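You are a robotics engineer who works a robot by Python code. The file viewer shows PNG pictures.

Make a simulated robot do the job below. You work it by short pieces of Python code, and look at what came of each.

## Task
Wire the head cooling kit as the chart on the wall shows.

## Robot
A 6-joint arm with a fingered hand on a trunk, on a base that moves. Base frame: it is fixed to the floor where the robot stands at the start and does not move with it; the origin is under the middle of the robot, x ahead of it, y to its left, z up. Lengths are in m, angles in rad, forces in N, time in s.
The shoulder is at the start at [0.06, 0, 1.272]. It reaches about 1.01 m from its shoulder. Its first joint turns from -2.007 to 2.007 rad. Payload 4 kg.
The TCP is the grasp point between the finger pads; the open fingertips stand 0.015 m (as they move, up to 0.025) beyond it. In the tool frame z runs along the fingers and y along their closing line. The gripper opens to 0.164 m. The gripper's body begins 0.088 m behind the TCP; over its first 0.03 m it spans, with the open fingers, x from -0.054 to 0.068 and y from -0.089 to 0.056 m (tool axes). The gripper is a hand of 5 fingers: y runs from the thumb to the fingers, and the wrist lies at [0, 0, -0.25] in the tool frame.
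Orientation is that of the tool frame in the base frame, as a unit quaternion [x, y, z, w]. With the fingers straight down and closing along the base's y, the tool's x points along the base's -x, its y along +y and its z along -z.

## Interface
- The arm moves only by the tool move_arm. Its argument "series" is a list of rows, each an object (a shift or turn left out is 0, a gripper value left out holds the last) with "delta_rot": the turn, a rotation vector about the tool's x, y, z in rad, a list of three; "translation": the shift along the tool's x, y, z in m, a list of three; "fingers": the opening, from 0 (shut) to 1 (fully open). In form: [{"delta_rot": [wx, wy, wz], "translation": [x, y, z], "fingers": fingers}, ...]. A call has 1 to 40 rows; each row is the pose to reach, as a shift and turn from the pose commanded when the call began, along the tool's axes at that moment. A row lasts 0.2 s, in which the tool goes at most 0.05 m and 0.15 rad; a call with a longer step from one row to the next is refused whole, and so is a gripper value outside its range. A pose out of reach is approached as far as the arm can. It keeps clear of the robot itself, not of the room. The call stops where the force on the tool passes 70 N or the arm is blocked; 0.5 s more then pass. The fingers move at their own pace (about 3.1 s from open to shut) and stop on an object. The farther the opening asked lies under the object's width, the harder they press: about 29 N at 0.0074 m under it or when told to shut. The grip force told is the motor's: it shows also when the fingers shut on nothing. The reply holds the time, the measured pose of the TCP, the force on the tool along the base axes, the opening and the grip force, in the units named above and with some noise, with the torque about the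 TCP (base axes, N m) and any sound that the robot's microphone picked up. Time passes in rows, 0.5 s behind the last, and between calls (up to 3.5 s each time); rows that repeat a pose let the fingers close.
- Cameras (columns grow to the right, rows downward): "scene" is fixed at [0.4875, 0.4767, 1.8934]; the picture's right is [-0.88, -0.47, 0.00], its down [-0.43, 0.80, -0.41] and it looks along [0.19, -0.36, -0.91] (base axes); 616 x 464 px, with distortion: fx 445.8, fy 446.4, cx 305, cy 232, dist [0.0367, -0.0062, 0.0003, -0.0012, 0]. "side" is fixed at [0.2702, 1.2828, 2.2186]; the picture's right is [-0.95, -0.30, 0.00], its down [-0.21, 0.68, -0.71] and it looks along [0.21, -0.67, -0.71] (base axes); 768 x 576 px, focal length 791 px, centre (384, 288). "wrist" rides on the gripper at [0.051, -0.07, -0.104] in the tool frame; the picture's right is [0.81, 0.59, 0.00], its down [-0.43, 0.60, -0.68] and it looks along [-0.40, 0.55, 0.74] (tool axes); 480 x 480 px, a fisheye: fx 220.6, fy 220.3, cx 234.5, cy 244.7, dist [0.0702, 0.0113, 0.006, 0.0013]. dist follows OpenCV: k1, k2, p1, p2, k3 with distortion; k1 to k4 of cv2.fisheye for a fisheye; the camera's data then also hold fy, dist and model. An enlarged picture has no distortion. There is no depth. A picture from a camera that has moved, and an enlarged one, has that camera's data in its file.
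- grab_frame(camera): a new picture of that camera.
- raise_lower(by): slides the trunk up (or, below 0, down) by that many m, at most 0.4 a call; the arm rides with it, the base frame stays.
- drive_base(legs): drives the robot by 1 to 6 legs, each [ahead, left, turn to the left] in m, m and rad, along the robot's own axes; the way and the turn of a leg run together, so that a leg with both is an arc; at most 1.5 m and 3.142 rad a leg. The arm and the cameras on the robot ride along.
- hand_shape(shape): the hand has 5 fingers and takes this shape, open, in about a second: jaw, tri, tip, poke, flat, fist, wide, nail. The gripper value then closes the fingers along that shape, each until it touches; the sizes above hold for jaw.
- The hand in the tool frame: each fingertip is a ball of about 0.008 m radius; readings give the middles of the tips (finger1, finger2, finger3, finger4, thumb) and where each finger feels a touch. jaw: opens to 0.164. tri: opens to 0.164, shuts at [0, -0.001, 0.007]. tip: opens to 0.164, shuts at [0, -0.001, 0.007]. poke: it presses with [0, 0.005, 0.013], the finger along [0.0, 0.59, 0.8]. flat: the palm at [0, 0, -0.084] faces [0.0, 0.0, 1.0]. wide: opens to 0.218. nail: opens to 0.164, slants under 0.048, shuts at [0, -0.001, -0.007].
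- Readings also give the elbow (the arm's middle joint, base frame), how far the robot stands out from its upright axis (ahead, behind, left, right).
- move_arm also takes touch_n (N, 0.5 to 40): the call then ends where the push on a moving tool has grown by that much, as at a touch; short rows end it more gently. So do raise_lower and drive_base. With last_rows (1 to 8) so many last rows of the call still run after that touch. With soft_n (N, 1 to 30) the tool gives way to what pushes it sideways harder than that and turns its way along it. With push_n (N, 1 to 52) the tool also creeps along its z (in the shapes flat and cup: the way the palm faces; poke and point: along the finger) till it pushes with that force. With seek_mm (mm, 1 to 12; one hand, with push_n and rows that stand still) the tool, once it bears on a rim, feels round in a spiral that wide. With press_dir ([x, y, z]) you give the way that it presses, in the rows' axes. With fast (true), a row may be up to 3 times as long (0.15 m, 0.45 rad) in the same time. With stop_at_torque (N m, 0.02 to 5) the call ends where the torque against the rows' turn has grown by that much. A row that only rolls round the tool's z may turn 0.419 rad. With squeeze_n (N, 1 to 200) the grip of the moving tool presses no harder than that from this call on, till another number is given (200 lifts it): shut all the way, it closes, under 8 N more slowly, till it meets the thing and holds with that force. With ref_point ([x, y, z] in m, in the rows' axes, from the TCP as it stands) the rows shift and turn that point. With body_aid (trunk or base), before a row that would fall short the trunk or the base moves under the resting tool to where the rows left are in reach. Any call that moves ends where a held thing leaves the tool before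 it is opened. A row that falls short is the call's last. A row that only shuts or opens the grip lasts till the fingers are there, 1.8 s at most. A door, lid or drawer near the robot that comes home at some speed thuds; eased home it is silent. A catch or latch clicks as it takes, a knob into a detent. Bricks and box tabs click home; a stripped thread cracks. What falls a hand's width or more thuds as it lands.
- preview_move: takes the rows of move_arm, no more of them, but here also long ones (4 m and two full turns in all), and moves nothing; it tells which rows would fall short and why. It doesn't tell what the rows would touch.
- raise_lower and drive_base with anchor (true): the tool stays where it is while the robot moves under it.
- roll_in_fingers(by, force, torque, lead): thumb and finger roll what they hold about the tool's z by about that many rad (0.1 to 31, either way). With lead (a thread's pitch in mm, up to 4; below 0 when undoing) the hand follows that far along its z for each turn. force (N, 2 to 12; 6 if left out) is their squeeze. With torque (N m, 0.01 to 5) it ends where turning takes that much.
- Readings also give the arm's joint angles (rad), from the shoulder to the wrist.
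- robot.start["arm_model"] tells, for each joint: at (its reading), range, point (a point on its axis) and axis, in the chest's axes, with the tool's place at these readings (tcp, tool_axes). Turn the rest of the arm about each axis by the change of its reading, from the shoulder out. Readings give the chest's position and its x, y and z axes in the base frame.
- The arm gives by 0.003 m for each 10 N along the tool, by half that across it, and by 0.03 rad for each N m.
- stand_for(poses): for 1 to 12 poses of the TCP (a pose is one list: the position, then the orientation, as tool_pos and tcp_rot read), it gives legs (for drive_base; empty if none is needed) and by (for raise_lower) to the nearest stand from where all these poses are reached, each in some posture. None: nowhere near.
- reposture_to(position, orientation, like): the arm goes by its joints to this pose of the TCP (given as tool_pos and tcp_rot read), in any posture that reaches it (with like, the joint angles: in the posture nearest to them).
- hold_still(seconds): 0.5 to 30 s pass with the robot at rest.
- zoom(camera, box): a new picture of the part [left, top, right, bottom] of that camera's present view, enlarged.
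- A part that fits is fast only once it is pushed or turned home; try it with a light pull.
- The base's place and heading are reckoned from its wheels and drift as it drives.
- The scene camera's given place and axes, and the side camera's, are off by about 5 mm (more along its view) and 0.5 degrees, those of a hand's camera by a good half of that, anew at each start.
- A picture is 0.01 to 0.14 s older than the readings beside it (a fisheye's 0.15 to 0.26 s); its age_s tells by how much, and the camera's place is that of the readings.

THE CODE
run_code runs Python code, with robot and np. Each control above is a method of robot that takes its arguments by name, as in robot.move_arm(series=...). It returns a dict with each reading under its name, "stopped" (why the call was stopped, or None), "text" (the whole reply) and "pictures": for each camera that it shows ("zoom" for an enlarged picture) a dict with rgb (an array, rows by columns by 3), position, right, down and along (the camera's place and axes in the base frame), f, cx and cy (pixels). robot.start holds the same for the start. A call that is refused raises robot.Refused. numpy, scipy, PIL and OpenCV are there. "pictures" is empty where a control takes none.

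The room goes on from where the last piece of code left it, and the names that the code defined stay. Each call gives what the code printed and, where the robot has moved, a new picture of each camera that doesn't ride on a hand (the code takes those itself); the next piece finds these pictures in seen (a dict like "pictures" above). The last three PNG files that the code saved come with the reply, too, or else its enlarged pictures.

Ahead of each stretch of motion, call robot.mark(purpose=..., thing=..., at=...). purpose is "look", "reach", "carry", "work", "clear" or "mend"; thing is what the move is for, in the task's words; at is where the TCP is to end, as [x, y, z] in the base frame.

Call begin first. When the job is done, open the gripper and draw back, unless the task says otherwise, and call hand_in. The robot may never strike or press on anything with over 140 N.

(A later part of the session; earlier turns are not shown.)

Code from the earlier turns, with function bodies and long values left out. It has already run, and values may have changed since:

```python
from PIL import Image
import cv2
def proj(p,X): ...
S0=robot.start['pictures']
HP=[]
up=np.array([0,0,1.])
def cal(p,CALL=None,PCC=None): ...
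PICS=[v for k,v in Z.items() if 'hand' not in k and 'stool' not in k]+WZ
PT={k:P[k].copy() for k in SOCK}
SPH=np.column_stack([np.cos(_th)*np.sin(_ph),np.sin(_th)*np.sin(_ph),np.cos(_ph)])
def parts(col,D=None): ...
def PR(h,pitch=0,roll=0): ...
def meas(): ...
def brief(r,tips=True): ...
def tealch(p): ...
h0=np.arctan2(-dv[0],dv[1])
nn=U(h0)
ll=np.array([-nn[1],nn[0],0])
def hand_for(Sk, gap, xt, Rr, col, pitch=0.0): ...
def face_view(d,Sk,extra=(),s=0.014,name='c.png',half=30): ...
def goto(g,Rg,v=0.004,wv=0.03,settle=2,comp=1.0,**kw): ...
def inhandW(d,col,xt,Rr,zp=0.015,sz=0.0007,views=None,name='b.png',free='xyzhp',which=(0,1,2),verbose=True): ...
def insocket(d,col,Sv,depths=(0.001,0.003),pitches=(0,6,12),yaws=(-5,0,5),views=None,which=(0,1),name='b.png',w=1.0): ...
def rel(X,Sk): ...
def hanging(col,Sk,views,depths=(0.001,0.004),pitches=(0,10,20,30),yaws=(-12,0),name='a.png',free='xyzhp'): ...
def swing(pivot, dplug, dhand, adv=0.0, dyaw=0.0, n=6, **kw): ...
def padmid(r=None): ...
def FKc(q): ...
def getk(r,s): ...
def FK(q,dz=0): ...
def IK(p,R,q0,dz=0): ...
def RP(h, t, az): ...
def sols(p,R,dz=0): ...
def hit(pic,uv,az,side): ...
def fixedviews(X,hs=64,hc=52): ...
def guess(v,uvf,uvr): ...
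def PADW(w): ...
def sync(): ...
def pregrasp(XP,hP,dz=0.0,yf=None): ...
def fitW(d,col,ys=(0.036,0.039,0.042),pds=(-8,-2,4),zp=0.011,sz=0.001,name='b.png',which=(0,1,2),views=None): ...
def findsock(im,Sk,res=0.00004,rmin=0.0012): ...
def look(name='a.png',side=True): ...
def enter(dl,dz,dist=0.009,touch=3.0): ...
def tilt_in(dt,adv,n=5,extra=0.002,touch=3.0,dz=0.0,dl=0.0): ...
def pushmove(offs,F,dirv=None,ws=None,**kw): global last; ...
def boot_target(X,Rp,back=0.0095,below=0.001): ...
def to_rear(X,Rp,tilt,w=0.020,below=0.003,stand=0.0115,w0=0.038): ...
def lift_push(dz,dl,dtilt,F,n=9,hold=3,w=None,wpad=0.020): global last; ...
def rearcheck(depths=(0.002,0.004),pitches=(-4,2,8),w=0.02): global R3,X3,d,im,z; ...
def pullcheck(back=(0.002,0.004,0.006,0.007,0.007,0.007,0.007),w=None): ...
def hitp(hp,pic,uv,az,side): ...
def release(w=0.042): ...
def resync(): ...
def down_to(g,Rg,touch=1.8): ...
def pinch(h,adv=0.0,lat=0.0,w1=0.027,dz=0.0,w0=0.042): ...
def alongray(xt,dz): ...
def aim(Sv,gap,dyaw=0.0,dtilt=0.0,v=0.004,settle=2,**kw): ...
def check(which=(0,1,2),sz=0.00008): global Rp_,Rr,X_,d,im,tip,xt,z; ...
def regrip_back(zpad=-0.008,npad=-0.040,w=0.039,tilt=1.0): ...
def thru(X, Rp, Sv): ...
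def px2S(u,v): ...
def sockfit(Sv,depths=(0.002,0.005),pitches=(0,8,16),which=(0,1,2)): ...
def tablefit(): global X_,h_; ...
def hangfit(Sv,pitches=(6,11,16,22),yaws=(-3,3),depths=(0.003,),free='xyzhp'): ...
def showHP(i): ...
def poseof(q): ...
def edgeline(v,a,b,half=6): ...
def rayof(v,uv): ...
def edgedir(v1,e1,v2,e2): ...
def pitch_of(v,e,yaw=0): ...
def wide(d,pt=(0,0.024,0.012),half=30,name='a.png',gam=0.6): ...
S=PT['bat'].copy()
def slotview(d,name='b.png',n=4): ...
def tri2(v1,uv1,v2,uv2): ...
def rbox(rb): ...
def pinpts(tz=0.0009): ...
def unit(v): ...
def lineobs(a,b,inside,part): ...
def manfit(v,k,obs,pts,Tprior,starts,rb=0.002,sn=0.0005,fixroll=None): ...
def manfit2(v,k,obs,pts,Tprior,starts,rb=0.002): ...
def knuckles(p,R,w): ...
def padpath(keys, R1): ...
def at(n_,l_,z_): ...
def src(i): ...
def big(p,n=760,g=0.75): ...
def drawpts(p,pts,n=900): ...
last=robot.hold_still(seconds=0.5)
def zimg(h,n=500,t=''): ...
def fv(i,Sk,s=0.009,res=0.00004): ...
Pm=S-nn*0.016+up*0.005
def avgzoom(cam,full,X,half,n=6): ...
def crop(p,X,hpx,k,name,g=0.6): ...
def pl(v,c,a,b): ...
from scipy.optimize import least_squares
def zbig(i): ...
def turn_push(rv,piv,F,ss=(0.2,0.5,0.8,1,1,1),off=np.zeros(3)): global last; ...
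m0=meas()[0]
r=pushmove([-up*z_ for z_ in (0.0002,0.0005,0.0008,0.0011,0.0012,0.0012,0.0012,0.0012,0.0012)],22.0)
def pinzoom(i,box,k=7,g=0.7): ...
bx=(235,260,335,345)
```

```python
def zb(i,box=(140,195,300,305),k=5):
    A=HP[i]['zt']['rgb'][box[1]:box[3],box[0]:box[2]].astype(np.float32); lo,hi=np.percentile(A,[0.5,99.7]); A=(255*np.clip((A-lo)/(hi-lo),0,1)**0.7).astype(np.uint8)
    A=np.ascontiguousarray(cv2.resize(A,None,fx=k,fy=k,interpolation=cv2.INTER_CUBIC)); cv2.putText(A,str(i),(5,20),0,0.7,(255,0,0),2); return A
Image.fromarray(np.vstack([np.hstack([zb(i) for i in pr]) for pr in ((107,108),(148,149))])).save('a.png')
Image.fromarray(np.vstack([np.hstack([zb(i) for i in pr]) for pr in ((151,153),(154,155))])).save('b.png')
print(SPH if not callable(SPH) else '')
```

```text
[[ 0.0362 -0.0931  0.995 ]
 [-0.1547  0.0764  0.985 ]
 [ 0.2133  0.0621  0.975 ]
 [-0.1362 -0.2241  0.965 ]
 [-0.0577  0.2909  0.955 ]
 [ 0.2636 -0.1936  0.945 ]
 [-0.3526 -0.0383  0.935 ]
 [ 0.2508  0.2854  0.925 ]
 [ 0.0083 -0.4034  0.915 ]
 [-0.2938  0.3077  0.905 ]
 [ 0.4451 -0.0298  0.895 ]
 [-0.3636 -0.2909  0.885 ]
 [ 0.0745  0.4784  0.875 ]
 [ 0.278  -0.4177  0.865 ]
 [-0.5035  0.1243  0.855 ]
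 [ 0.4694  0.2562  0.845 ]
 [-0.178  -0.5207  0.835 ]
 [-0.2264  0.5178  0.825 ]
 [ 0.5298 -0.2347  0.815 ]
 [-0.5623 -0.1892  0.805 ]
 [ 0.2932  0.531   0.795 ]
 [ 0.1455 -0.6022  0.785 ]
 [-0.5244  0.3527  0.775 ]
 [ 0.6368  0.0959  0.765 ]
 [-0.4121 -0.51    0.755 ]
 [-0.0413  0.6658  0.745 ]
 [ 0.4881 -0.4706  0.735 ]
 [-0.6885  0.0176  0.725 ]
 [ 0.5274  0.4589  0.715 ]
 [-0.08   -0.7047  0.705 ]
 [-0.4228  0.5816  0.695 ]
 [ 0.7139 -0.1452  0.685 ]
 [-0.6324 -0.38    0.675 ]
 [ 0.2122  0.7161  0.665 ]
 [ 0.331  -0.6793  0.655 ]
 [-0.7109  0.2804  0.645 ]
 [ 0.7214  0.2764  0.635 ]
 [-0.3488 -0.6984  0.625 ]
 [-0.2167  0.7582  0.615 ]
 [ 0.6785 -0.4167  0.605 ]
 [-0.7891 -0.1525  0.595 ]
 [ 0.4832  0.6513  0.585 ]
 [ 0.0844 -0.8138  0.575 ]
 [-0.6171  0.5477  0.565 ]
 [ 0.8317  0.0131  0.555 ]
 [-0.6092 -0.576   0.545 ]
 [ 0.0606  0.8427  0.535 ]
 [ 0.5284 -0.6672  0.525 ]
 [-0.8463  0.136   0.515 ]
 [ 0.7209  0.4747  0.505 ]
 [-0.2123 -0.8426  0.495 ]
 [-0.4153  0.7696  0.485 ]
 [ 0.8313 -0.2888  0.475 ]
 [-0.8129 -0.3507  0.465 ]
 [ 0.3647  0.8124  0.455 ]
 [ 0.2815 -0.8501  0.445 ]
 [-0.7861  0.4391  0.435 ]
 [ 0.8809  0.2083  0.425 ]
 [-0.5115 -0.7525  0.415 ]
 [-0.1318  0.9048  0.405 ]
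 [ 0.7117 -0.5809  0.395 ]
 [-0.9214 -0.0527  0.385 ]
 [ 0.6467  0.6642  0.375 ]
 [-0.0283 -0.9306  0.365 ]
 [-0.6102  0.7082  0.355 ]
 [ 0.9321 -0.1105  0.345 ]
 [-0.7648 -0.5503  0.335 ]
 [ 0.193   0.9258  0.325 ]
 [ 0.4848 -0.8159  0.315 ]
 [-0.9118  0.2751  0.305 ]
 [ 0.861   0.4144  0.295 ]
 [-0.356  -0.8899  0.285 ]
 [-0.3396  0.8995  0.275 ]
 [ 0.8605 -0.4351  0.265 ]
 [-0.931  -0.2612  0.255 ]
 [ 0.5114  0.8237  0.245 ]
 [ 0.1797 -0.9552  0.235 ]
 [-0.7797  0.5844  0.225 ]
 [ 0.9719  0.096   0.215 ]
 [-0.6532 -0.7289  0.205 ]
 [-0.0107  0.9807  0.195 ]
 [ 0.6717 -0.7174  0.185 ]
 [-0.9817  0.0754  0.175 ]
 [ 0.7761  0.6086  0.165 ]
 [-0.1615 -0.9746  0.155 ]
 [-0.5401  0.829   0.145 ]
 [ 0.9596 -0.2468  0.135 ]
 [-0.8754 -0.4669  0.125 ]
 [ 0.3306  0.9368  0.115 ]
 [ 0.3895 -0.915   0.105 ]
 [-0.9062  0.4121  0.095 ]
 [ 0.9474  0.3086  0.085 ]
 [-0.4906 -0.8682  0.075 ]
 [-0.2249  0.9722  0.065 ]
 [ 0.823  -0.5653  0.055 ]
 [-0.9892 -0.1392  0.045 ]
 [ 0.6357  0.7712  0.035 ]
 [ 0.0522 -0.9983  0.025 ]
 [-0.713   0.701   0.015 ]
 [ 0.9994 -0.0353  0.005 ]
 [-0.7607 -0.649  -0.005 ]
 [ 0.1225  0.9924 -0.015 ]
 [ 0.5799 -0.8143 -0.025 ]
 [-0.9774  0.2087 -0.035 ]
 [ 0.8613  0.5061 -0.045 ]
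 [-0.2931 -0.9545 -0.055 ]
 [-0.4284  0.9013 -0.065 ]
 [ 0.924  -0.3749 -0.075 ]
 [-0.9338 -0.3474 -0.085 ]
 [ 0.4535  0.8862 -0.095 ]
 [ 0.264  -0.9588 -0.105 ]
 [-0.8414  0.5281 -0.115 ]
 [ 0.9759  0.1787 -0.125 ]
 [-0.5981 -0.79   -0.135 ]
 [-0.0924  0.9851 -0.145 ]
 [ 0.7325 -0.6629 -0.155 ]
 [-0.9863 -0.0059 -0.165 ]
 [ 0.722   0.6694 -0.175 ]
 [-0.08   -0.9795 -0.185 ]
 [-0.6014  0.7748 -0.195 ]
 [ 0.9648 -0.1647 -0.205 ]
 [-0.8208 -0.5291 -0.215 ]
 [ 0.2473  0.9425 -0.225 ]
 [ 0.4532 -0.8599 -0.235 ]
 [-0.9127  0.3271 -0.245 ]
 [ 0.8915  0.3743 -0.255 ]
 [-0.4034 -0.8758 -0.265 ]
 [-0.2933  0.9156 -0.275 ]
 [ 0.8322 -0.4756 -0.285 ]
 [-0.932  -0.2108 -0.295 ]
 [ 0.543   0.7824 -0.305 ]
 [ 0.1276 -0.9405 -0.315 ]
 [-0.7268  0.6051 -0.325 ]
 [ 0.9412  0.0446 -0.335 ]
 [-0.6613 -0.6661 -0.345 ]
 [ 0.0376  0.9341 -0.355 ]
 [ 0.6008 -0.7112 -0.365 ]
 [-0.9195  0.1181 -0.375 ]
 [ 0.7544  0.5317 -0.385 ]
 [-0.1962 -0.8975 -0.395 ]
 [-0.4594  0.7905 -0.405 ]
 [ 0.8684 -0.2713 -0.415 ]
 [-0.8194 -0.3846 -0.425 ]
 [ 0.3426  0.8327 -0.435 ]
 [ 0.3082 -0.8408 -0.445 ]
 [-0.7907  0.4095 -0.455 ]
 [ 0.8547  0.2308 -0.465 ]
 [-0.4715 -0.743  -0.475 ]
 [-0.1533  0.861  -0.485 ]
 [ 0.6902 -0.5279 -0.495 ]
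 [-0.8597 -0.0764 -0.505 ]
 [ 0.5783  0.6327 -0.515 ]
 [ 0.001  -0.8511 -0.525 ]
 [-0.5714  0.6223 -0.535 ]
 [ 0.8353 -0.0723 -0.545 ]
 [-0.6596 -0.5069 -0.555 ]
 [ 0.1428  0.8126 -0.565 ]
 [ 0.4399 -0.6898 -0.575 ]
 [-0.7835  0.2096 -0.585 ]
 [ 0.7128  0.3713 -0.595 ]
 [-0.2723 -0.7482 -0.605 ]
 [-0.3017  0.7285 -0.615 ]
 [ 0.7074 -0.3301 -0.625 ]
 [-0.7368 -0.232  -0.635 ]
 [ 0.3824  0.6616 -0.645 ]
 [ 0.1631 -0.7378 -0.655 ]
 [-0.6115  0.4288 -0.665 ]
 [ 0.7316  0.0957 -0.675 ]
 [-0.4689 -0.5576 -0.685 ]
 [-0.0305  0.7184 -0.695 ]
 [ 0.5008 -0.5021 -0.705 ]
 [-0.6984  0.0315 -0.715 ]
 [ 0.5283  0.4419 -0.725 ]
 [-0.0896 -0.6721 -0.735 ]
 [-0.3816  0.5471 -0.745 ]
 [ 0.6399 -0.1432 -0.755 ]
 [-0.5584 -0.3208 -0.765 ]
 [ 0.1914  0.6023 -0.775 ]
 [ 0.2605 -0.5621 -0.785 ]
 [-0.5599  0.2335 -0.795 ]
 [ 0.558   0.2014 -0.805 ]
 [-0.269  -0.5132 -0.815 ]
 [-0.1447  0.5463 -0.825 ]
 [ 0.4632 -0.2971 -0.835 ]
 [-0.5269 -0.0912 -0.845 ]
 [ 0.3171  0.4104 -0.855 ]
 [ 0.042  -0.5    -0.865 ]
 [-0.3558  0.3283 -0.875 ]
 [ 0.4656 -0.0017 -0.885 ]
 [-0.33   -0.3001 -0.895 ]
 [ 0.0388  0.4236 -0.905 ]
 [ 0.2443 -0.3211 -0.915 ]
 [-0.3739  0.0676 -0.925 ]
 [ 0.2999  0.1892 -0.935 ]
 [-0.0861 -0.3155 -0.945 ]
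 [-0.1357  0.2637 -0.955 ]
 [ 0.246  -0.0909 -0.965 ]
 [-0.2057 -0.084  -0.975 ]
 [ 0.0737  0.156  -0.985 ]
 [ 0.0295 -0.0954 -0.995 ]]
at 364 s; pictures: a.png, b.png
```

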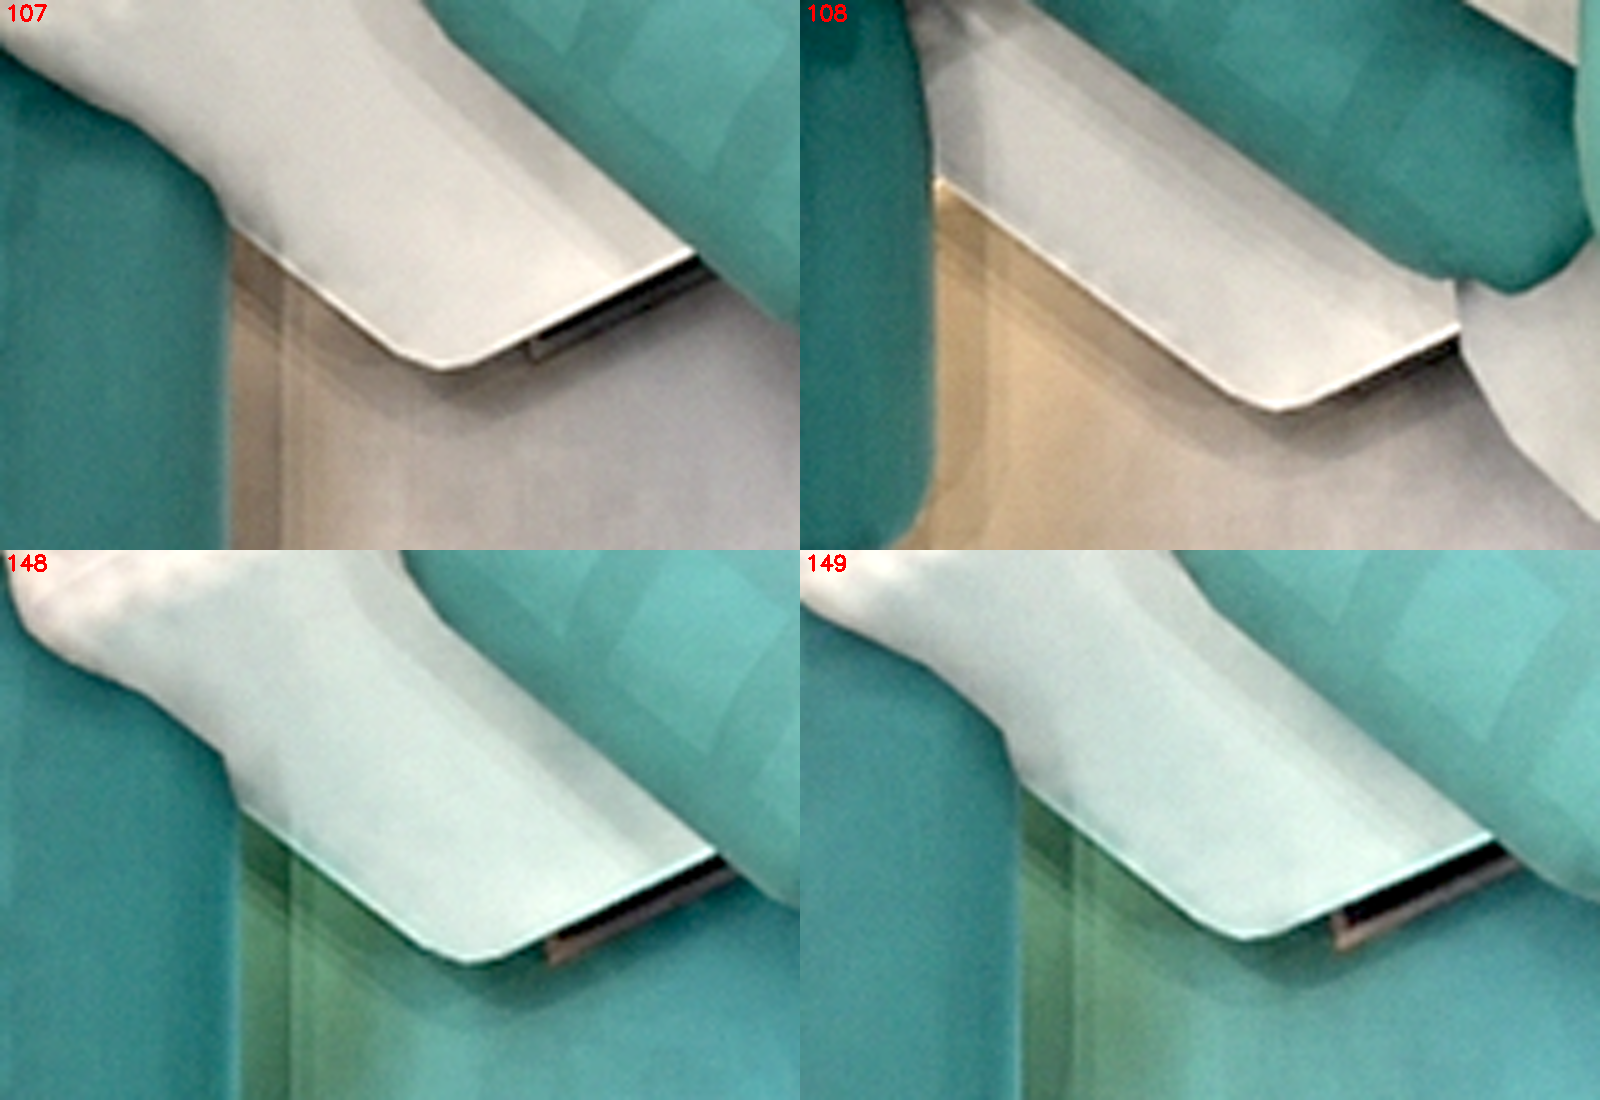

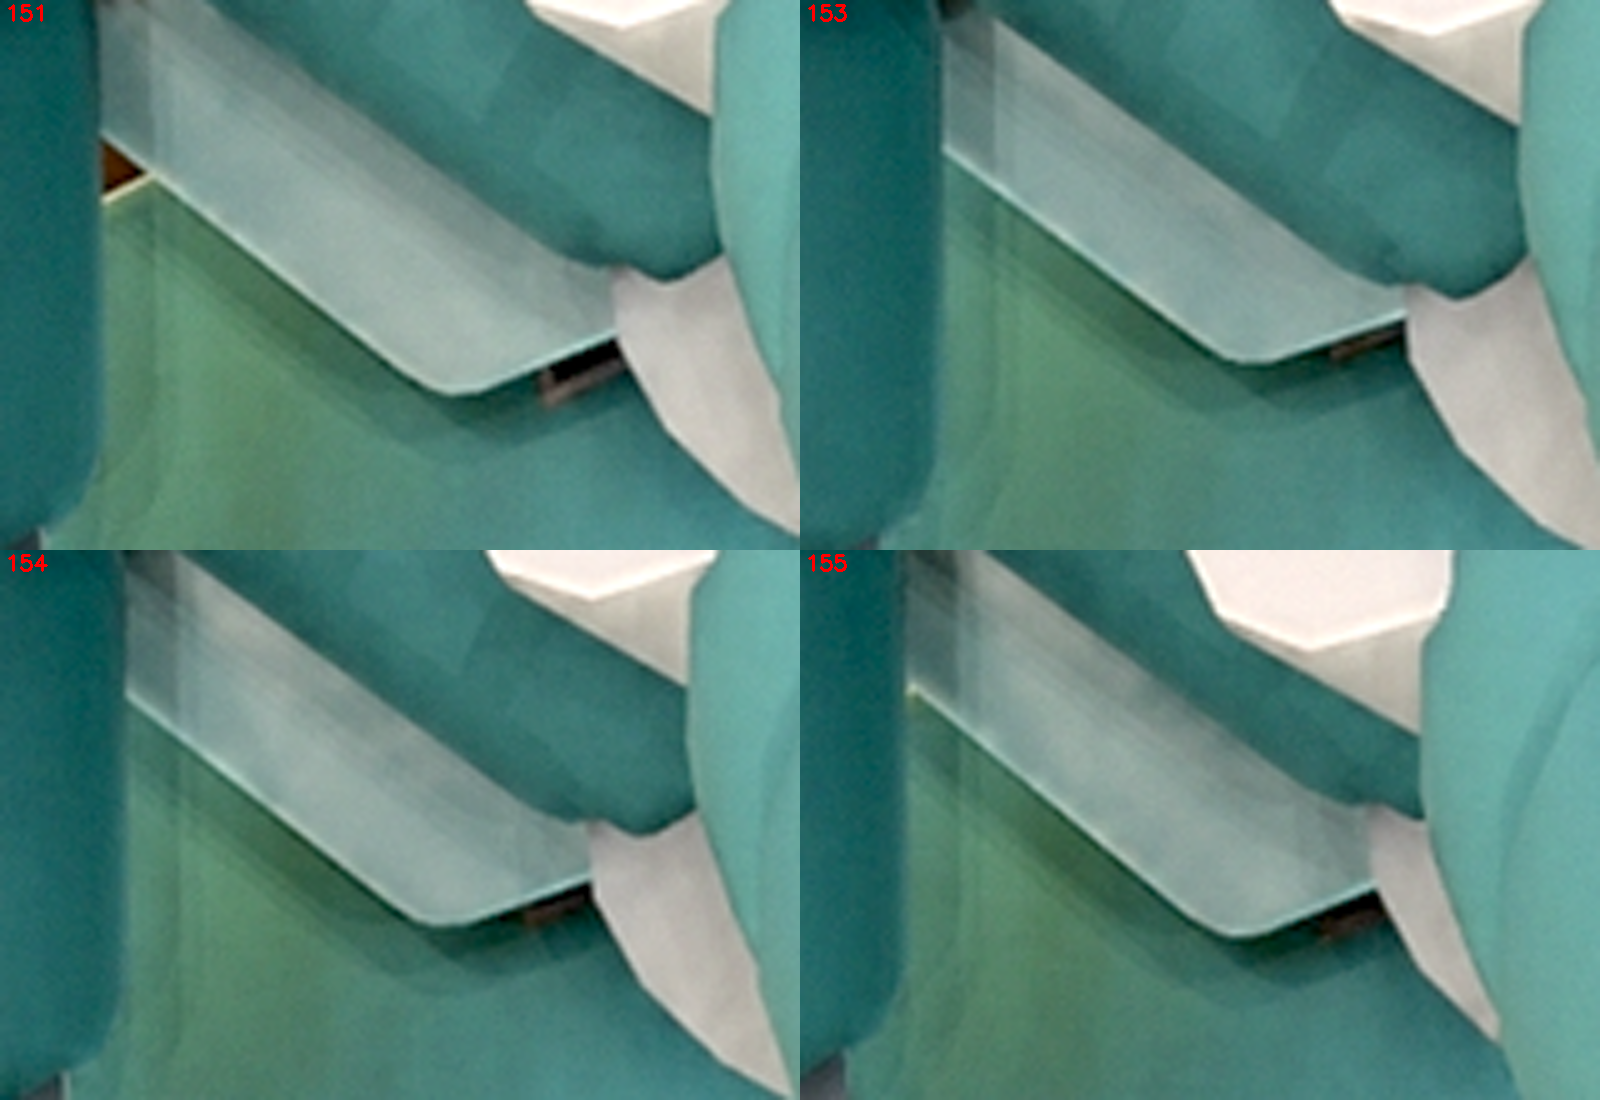

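```python
M={107:((235,225),(390,350),(470,363),(690,255),(531,365)),
148:((245,258),(420,395),(495,410),(714,305),(547,417)),
149:((225,235),(400,375),(480,385),(690,291),(536,403)),
151:((105,140),(410,378),(485,392),(614,337),(543,408)),
153:((145,157),(405,350),(480,362),(603,321),(533,362)),
154:((128,148),(405,363),(470,375),(590,332),(526,381)),
155:((112,145),(395,370),(465,385),(577,337),(523,394))}
body=parts('white',None)[0] if True else None
for k,pt in enumerate(parts('white',None)): print(k,np.round(pt.min(0)*1000,1),np.round(pt.max(0)*1000,1))
def attitude(i,m,Sk,depth=0.0012,sig=0.00015,sd=0.0002):
    v=HP[i]['zt']; cc=(140,195,5); C=cal(v)['position']
    n1=pl(v,cc,m[0],m[1]); n2=pl(v,cc,m[2],m[3])
    if n1@ll>0: n1=-n1
    if n2[2]<0: n2=-n2
    ry=rayof(v,((m[4][0]+.5)/5-.5+140,(m[4][1]+.5)/5-.5+195)); cr=C+ry*(((Sk-nn*0.003-C)@nn)/(ry@nn)); Sc=cr+ll*0.0055-up*0.0025
    def f(x):
        R=PR(h0+x[0],x[1],x[2]); X=Sc+nn*x[3]+ll*x[4]+up*x[5]-R[:,0]*0.0066; B=X+body@R.T-C
        return [R[:,0]@n1/0.006,R[:,1]@n2/0.012,(B@n1).max()/0.0001,(B@n2).max()/0.0001,(x[3]-depth)/sd,x[4]/sig,x[5]/sig]
    o=least_squares(f,[0,0,0,depth,0,0],x_scale=[1,1,1,.01,.01,.01]); x=o.x
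    print(i,'yaw,pitch,roll',np.round(np.degrees(x[:3]),1),'depth,l,z',np.round(x[3:]*1000,2),'cost',round(o.cost,1)); return x
for i,m in M.items(): attitude(i,m,PT['IN'] if i<110 else S)
print('free l')
for i,m in M.items(): attitude(i,m,PT['IN'] if i<110 else S,sig=0.0006)
v=HP[108]['zt']; n1=pl(v,(140,195,5),(140,185),(425,395)); n2=pl(v,(140,195,5),(510,403),(658,331))
for pt in (-3,0,3):
    f=lambda x:[PR(h0+x[0],np.radians(pt),x[1])[:,0]@n1,PR(h0+x[0],np.radians(pt),x[1])[:,1]@n2]
    print('108 pitch',pt,np.round(np.degrees(least_squares(f,[0,0]).x),1))
```

```text
0 [-27.2  -6.7  -5.7] [-0.   6.7  5.7]
1 [-37.5  -3.8  -3.8] [-27.2   3.8   3.8]
2 [ 0.  -4.2 -1.2] [6.6 4.2 1.2]
107 yaw,pitch,roll [-1.7  1.9 -1. ] depth,l,z [ 1.19 -0.19  0.13] cost 3.6
148 yaw,pitch,roll [-1.3  1.9 -1. ] depth,l,z [ 1.2  -0.04  0.02] cost 0.1
149 yaw,pitch,roll [-0.7  3.1  1.2] depth,l,z [ 1.2  -0.04  0.03] cost 0.2
151 yaw,pitch,roll [-0.6  2.2  1.9] depth,l,z [ 1.2   0.03 -0.02] cost 0.0
153 yaw,pitch,roll [-0.3 -0.9  2.9] depth,l,z [ 1.2  -0.04  0.03] cost 0.1
154 yaw,pitch,roll [-0.   0.7  1.4] depth,l,z [ 1.2   0.05 -0.04] cost 0.1
155 yaw,pitch,roll [ 1.2  3.2 -1.9] depth,l,z [ 1.2   0.03 -0.02] cost 0.0
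free l
107 yaw,pitch,roll [-1.6  3.  -1.1] depth,l,z [ 1.2  -0.52  0.35] cost 0.6
148 yaw,pitch,roll [-1.3  2.1 -1. ] depth,l,z [ 1.2  -0.1   0.07] cost 0.0
149 yaw,pitch,roll [-0.6  3.4  1.2] depth,l,z [ 1.2  -0.11  0.07] cost 0.0
151 yaw,pitch,roll [-0.6  2.2  1.9] depth,l,z [ 1.2   0.04 -0.03] cost 0.0
153 yaw,pitch,roll [-0.3 -0.6  3. ] depth,l,z [ 1.2  -0.1   0.08] cost 0.0
154 yaw,pitch,roll [-0.1  0.6  1.4] depth,l,z [ 1.2   0.07 -0.05] cost 0.0
155 yaw,pitch,roll [ 1.2  3.1 -1.9] depth,l,z [ 1.2   0.04 -0.03] cost 0.0
108 pitch -3 [-3.8 -2.6]
108 pitch 0 [-1.8 -1.5]
108 pitch 3 [ 0.3 -0.2]
at 364 s; pictures: none, as the robot has not moved
```

```python
robot.mark(purpose='mend',thing='white plug caught at the mouth of BATTERY OUT (ease off)',at=[float(v) for v in meas()[0]-nn*0.004])
m0=meas()[0]
r=pushmove([np.zeros(3)]*7,1.0); brief(r); print(rel(meas()[0],m0),'pads',rel(padmid(),S))
d=look('a.png'); i_=len(HP)-1
Image.fromarray(np.hstack([fv(155,S),fv(i_,S)])).save('b.png'); Image.fromarray(zb(i_)).save('c.png')
```

```text
t 365.8 stop None p [0.7673, 0.4051, 0.9013] h -7.76 tilt 15.5 roll -3.64 F [-3.4, 1.6, 0.8] T [0.01, 0.01, 0.06] w 0.0102 ff 22.6
  tips [[0.0063, -0.0021, 0.0084], [0.0076, 0.0071, 0.0029], [-0.0104, 0.0072, 0.003], [-0.0069, -0.0032, 0.0081], [0.0, -0.0062, 0.0021]]
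   mean force: [-5.97, 1.92, 0.45]
[-0.0033  0.0006  0.0016] pads [-0.0394 -0.0024  0.005 ]
at 366 s; pictures: scene, side, a.png, b.png, c.png
```

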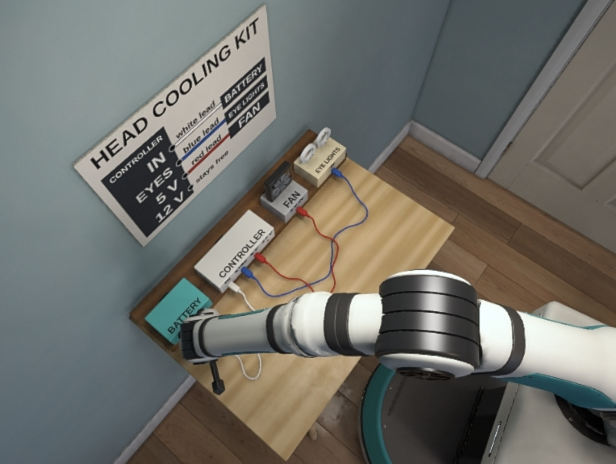

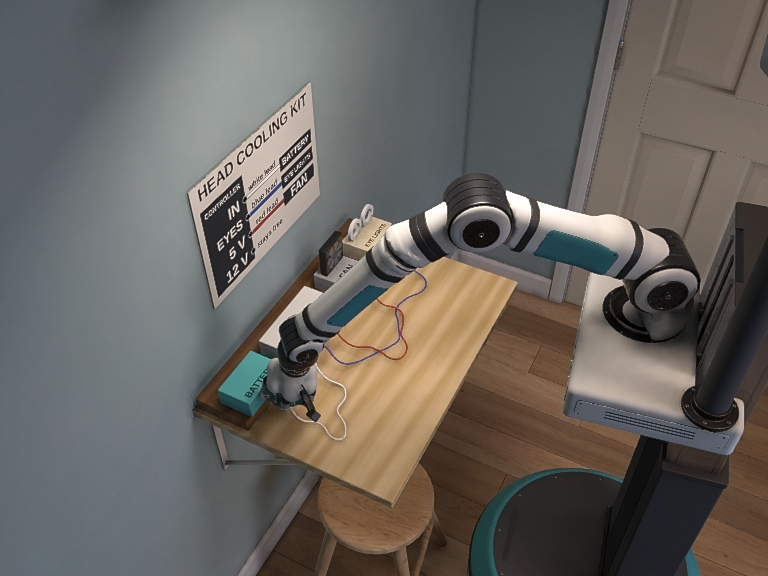

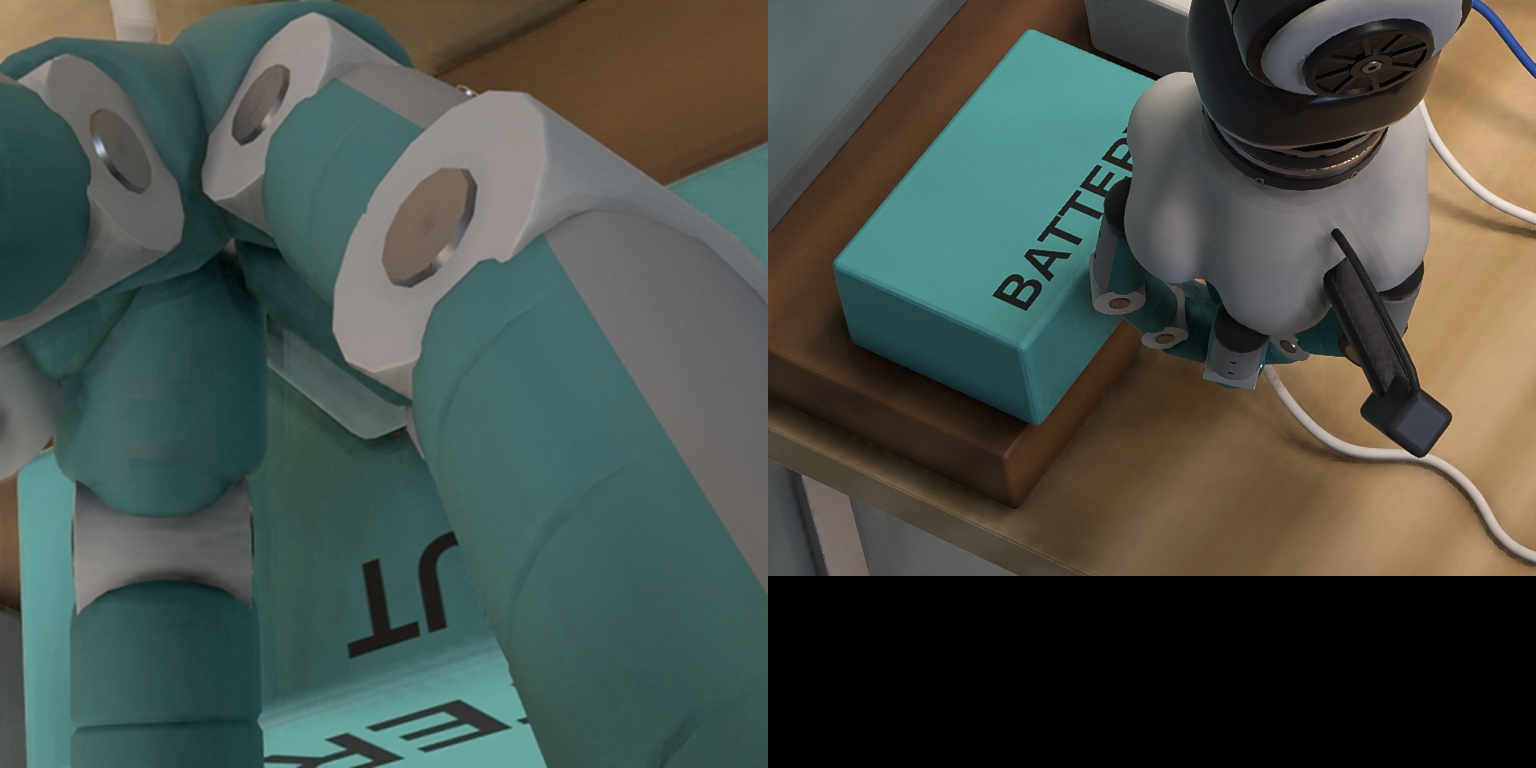

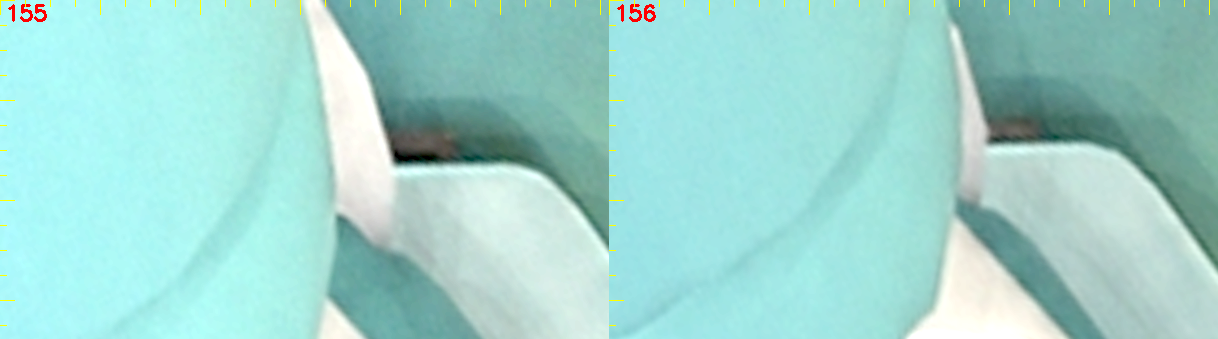

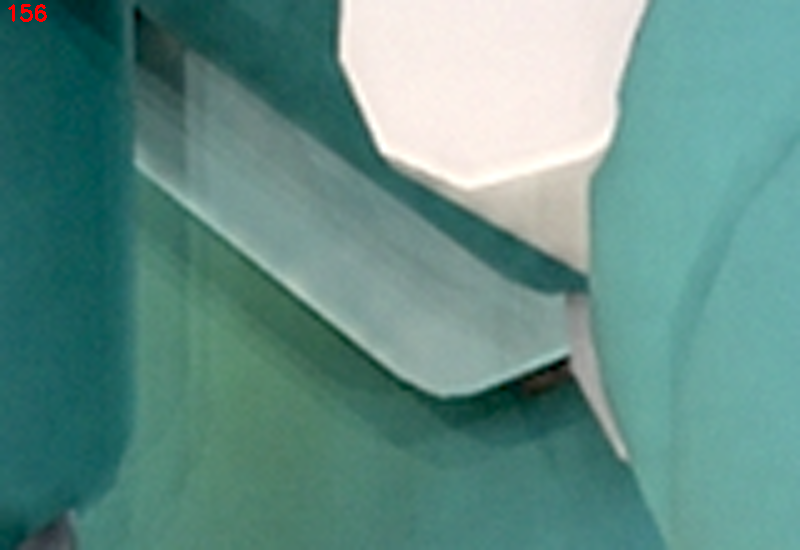

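```python
robot.mark(purpose='work',thing='white plug into BATTERY OUT slot (press home)',at=[float(v) for v in meas()[0]+nn*0.008])
m0=meas()[0]
lz=[(0.5,0.5),(1.2,1.0),(1.8,1.2),(1.8,2.0),(1.0,2.4),(0.3,1.8),(0.4,1.0),(1.0,0.8),(1.2,1.2),(1.2,1.2),(1.2,1.2)]
r=pushmove([(ll*a+up*b)*0.001 for a,b in lz],29.0); brief(r); print(rel(meas()[0],m0),'pads',rel(padmid(),S))
d=look('a.png'); i_=len(HP)-1
Image.fromarray(np.hstack([fv(156,S),fv(i_,S)])).save('b.png'); Image.fromarray(zb(i_)).save('c.png')
```

```text
t 367.6 stop stopped in row 7: the held thing left the tool; the commanded pose is now the measured one p [0.7709, 0.405, 0.8997] h -7.72 tilt 14.3 roll -4.14 F [-9.6, 0.7, 2.3] T [0.03, 0.07, 0.01] w 0.0072 ff 21.9
  tips [[0.0052, -0.004, 0.0105], [0.0079, 0.0052, 0.0029], [-0.0088, 0.0051, 0.0023], [-0.0072, -0.0047, 0.0112], [-0.0004, -0.0079, 0.0042]]
   stopped in row 7: the held thing left the tool; the commanded pose is now the measured one
[ 0.0036  0.0005 -0.0016] pads [-0.0379 -0.001   0.003 ]
at 368 s; pictures: scene, side, a.png, b.png, c.png
```

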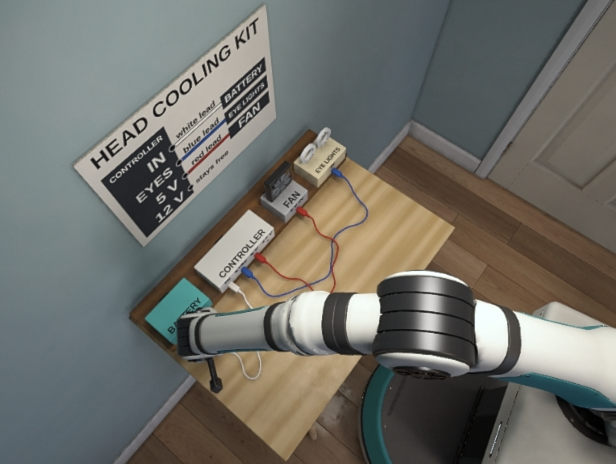

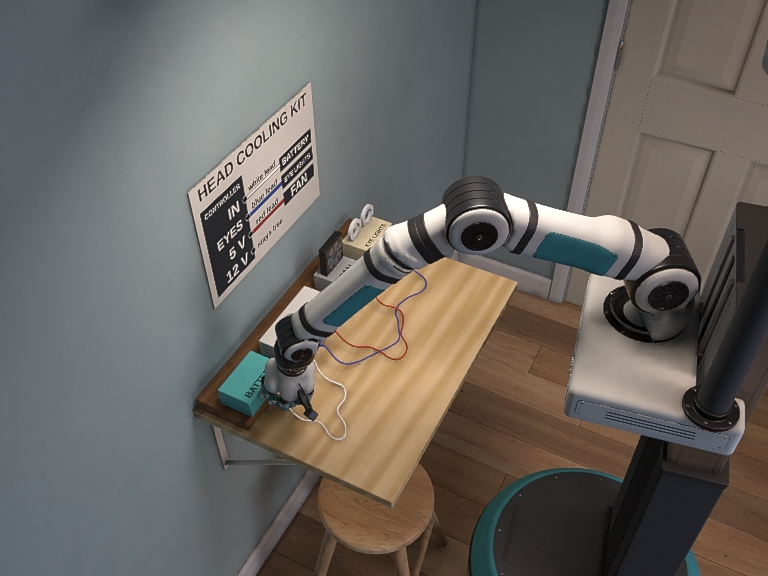

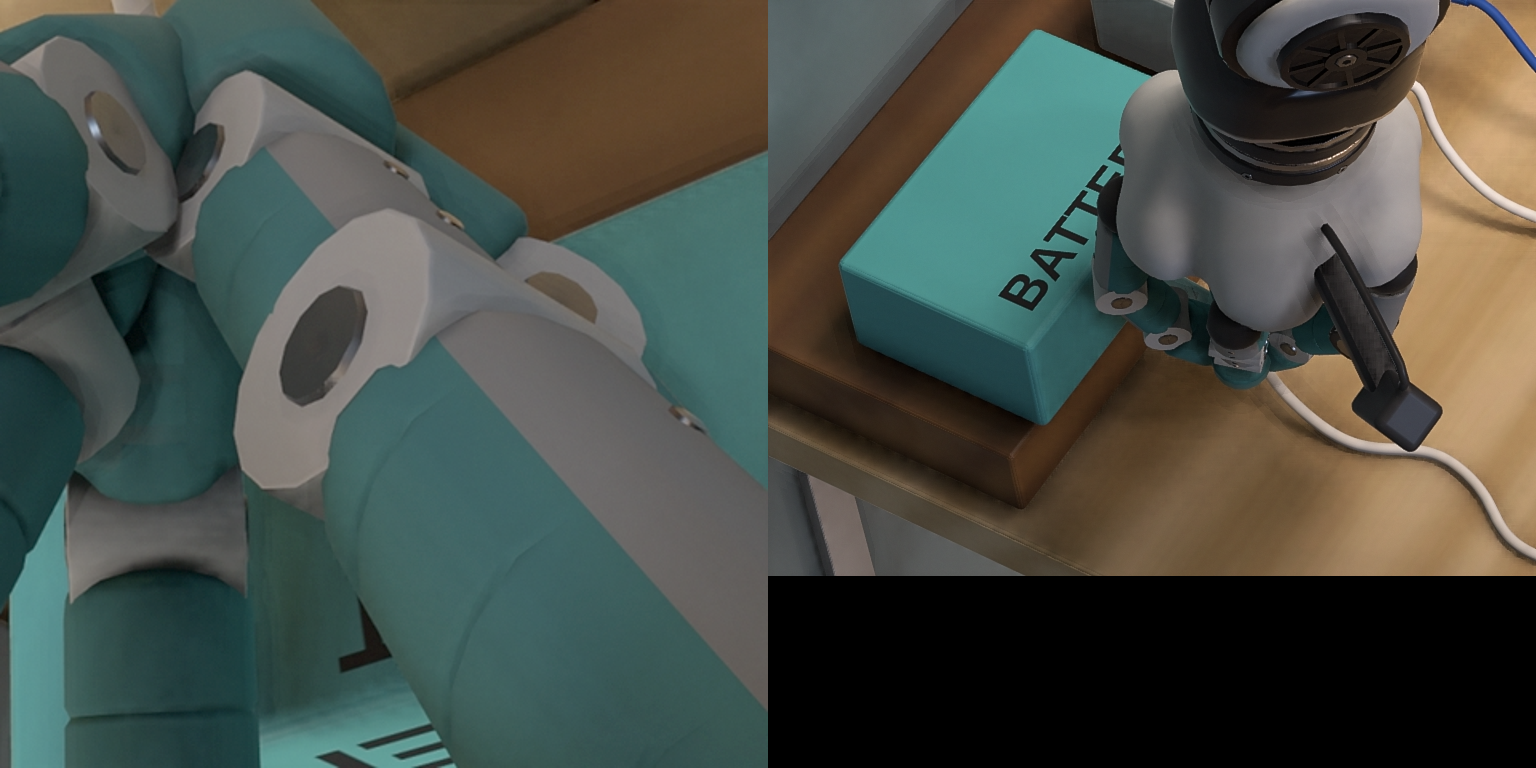

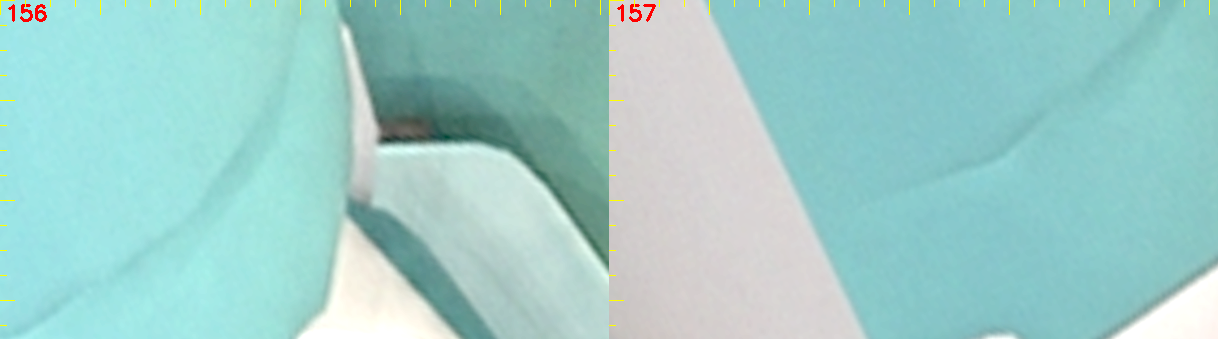

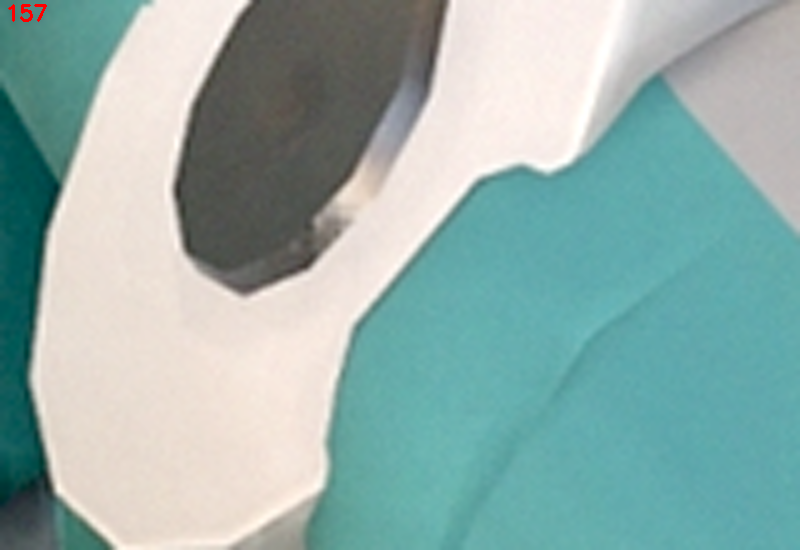

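```python
zsA=avgzoom('side',S0['side'],Pm,64); crop(zsA,Pm,110,5,'a.png',0.75)
zcA=avgzoom('scene',S0['scene'],Pm,52); Image.fromarray(big(zcA,1000)).save('b.png')
Image.fromarray(big(d['w'],900)).save('c.png'); print(last['text'])
```

```text
time_s: 367.6
tool_pos: [0.7709, 0.405, 0.8997]
tcp_rot: [0.75, 0.649, 0.054, 0.118]
force: [-9.6, 0.7, 2.3]
torque: [0.03, 0.07, 0.01]
width: 0.0072
finger_force: 21.9
shape: jaw
fingertips: [[0.0052, -0.004, 0.0105], [0.0079, 0.0052, 0.0029], [-0.0088, 0.0051, 0.0023], [-0.0072, -0.0047, 0.0112], [-0.0004, -0.0079, 0.0042]]
joint angles: [-0.36, 1.056, 0.0, 1.335, -0.328, 0.588, 0.761]
elbow: [0.4277, 0.3199, 1.4112]
joints allow a turn about the tool's z of: [2.269, -3.665]
trunk travel left (down, up): [-0.8, 0.19]
robot x, y, heading: [0.0618, 0.2077, -0.005]
stands out: [0.754, 0.331, 0.308, 0.308]
chest position: [0.0627, 0.2113, 1.2712]
chest axes: [[1.0, -0.003, -0.0009], [0.003, 1.0, -0.0018], [0.0009, 0.0018, 1.0]]
stopped in row 7: the held thing left the tool; the commanded pose is now the measured one
at 368 s; pictures: a.png, b.png, c.png
```

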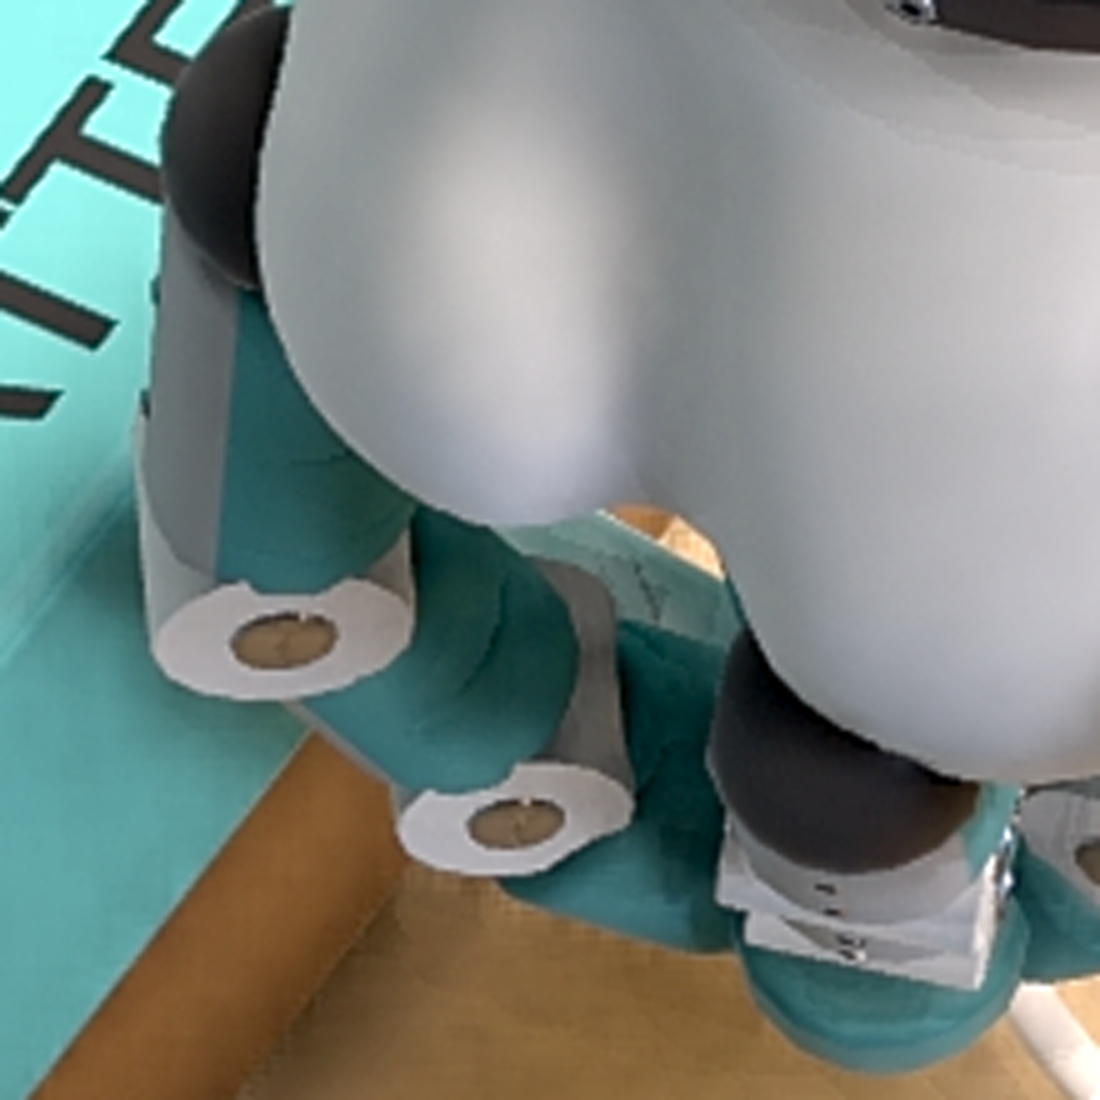

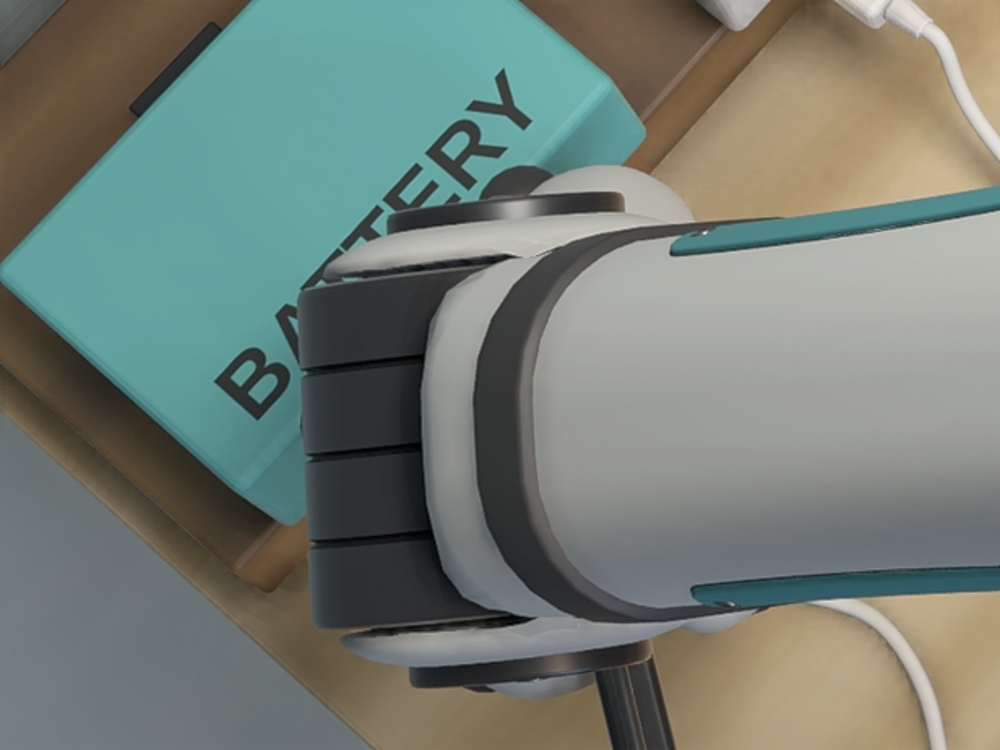

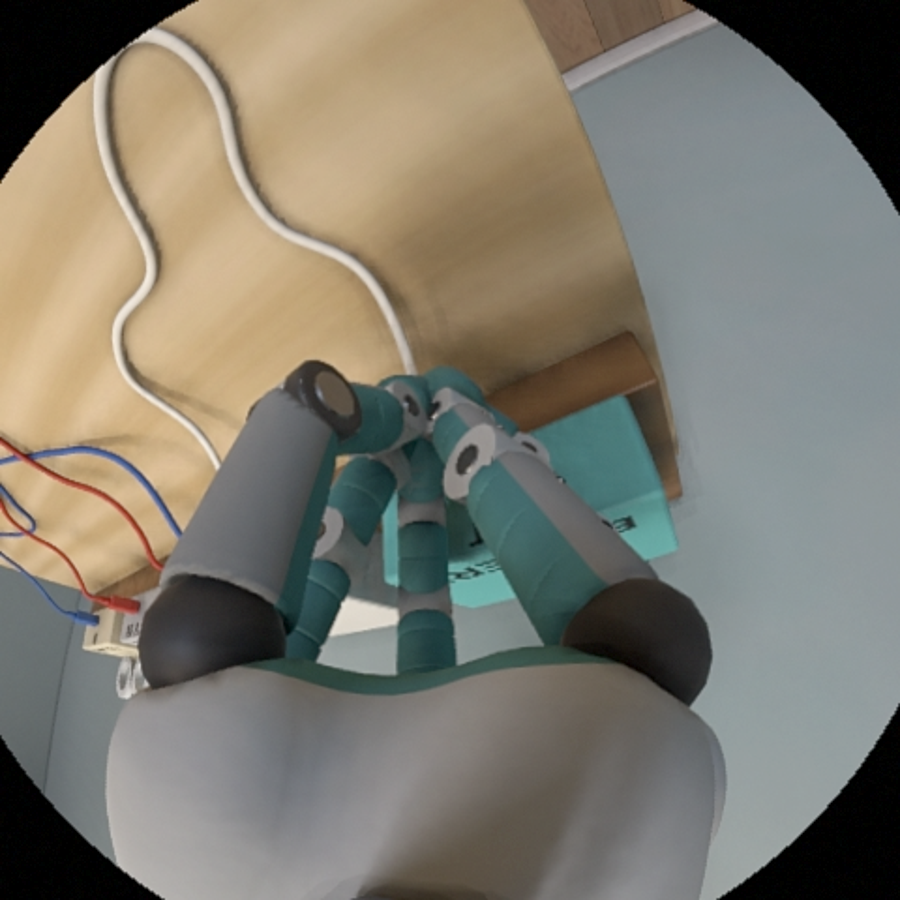

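```python
Xb=at(0.03,-0.01,0.02)
u,v=proj(S0['scene'],Xb); print(u,v)
now=robot.grab_frame(camera='scene')['pictures']['scene']['rgb']
def cr(A,u,v,h=45,k=8): return cv2.resize(np.ascontiguousarray(A[int(v)-h:int(v)+h,int(u)-h:int(u)+h]),None,fx=k,fy=k,interpolation=cv2.INTER_CUBIC)
u2,v2=proj(S0['side'],Xb); now2=robot.grab_frame(camera='side')['pictures']['side']['rgb']
Image.fromarray(np.vstack([np.hstack([cr(S0['scene']['rgb'],u,v),cr(now,u,v)]),np.hstack([cr(S0['side']['rgb'],u2,v2),cr(now2,u2,v2)])])).save('a.png')
zc2=avgzoom('scene',S0['scene'],at(0.04,-0.12,0.02),70,n=3); Image.fromarray(big(zc2,1200)).save('b.png')
print(len(PICS),[ (type(p_), p_.get('tag') if isinstance(p_,dict) else None) for p_ in (PICS if isinstance(PICS,list) else list(PICS.values()))][:40])
```

```text
183.90198446415545 311.1467562880117
45 [(<class 'dict'>, None), (<class 'dict'>, None), (<class 'dict'>, None), (<class 'dict'>, None), (<class 'dict'>, None), (<class 'dict'>, None), (<class 'dict'>, None), (<class 'dict'>, None), (<class 'dict'>, None), (<class 'dict'>, None), (<class 'dict'>, None), (<class 'dict'>, None), (<class 'dict'>, None), (<class 'dict'>, None), (<class 'dict'>, 'fan'), (<class 'dict'>, '5V'), (<class 'dict'>, 'IN'), (<class 'dict'>, 'bat'), (<class 'dict'>, 'rRtail'), (<class 'dict'>, 'wRtail'), (<class 'dict'>, 'bRtail'), (<class 'dict'>, 'fan'), (<class 'dict'>, '5V'), (<class 'dict'>, 'eye'), (<class 'dict'>, 'rRtail'), (<class 'dict'>, 'bRtail'), (<class 'dict'>, 'IN'), (<class 'dict'>, 'fan'), (<class 'dict'>, '5V'), (<class 'dict'>, 'eye'), (<class 'dict'>, 'rRtail'), (<class 'dict'>, 'bRtail'), (<class 'dict'>, 'IN'), (<class 'dict'>, 'wRtail'), (<class 'dict'>, 'bat'), (<class 'dict'>, '12V'), (<class 'dict'>, 'rRtail'), (<class 'dict'>, 'rRtip'), (<class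 'dict'>, 'bRtail'), (<class 'dict'>, 'wRtail')]
at 368 s; pictures: a.png, b.png
```

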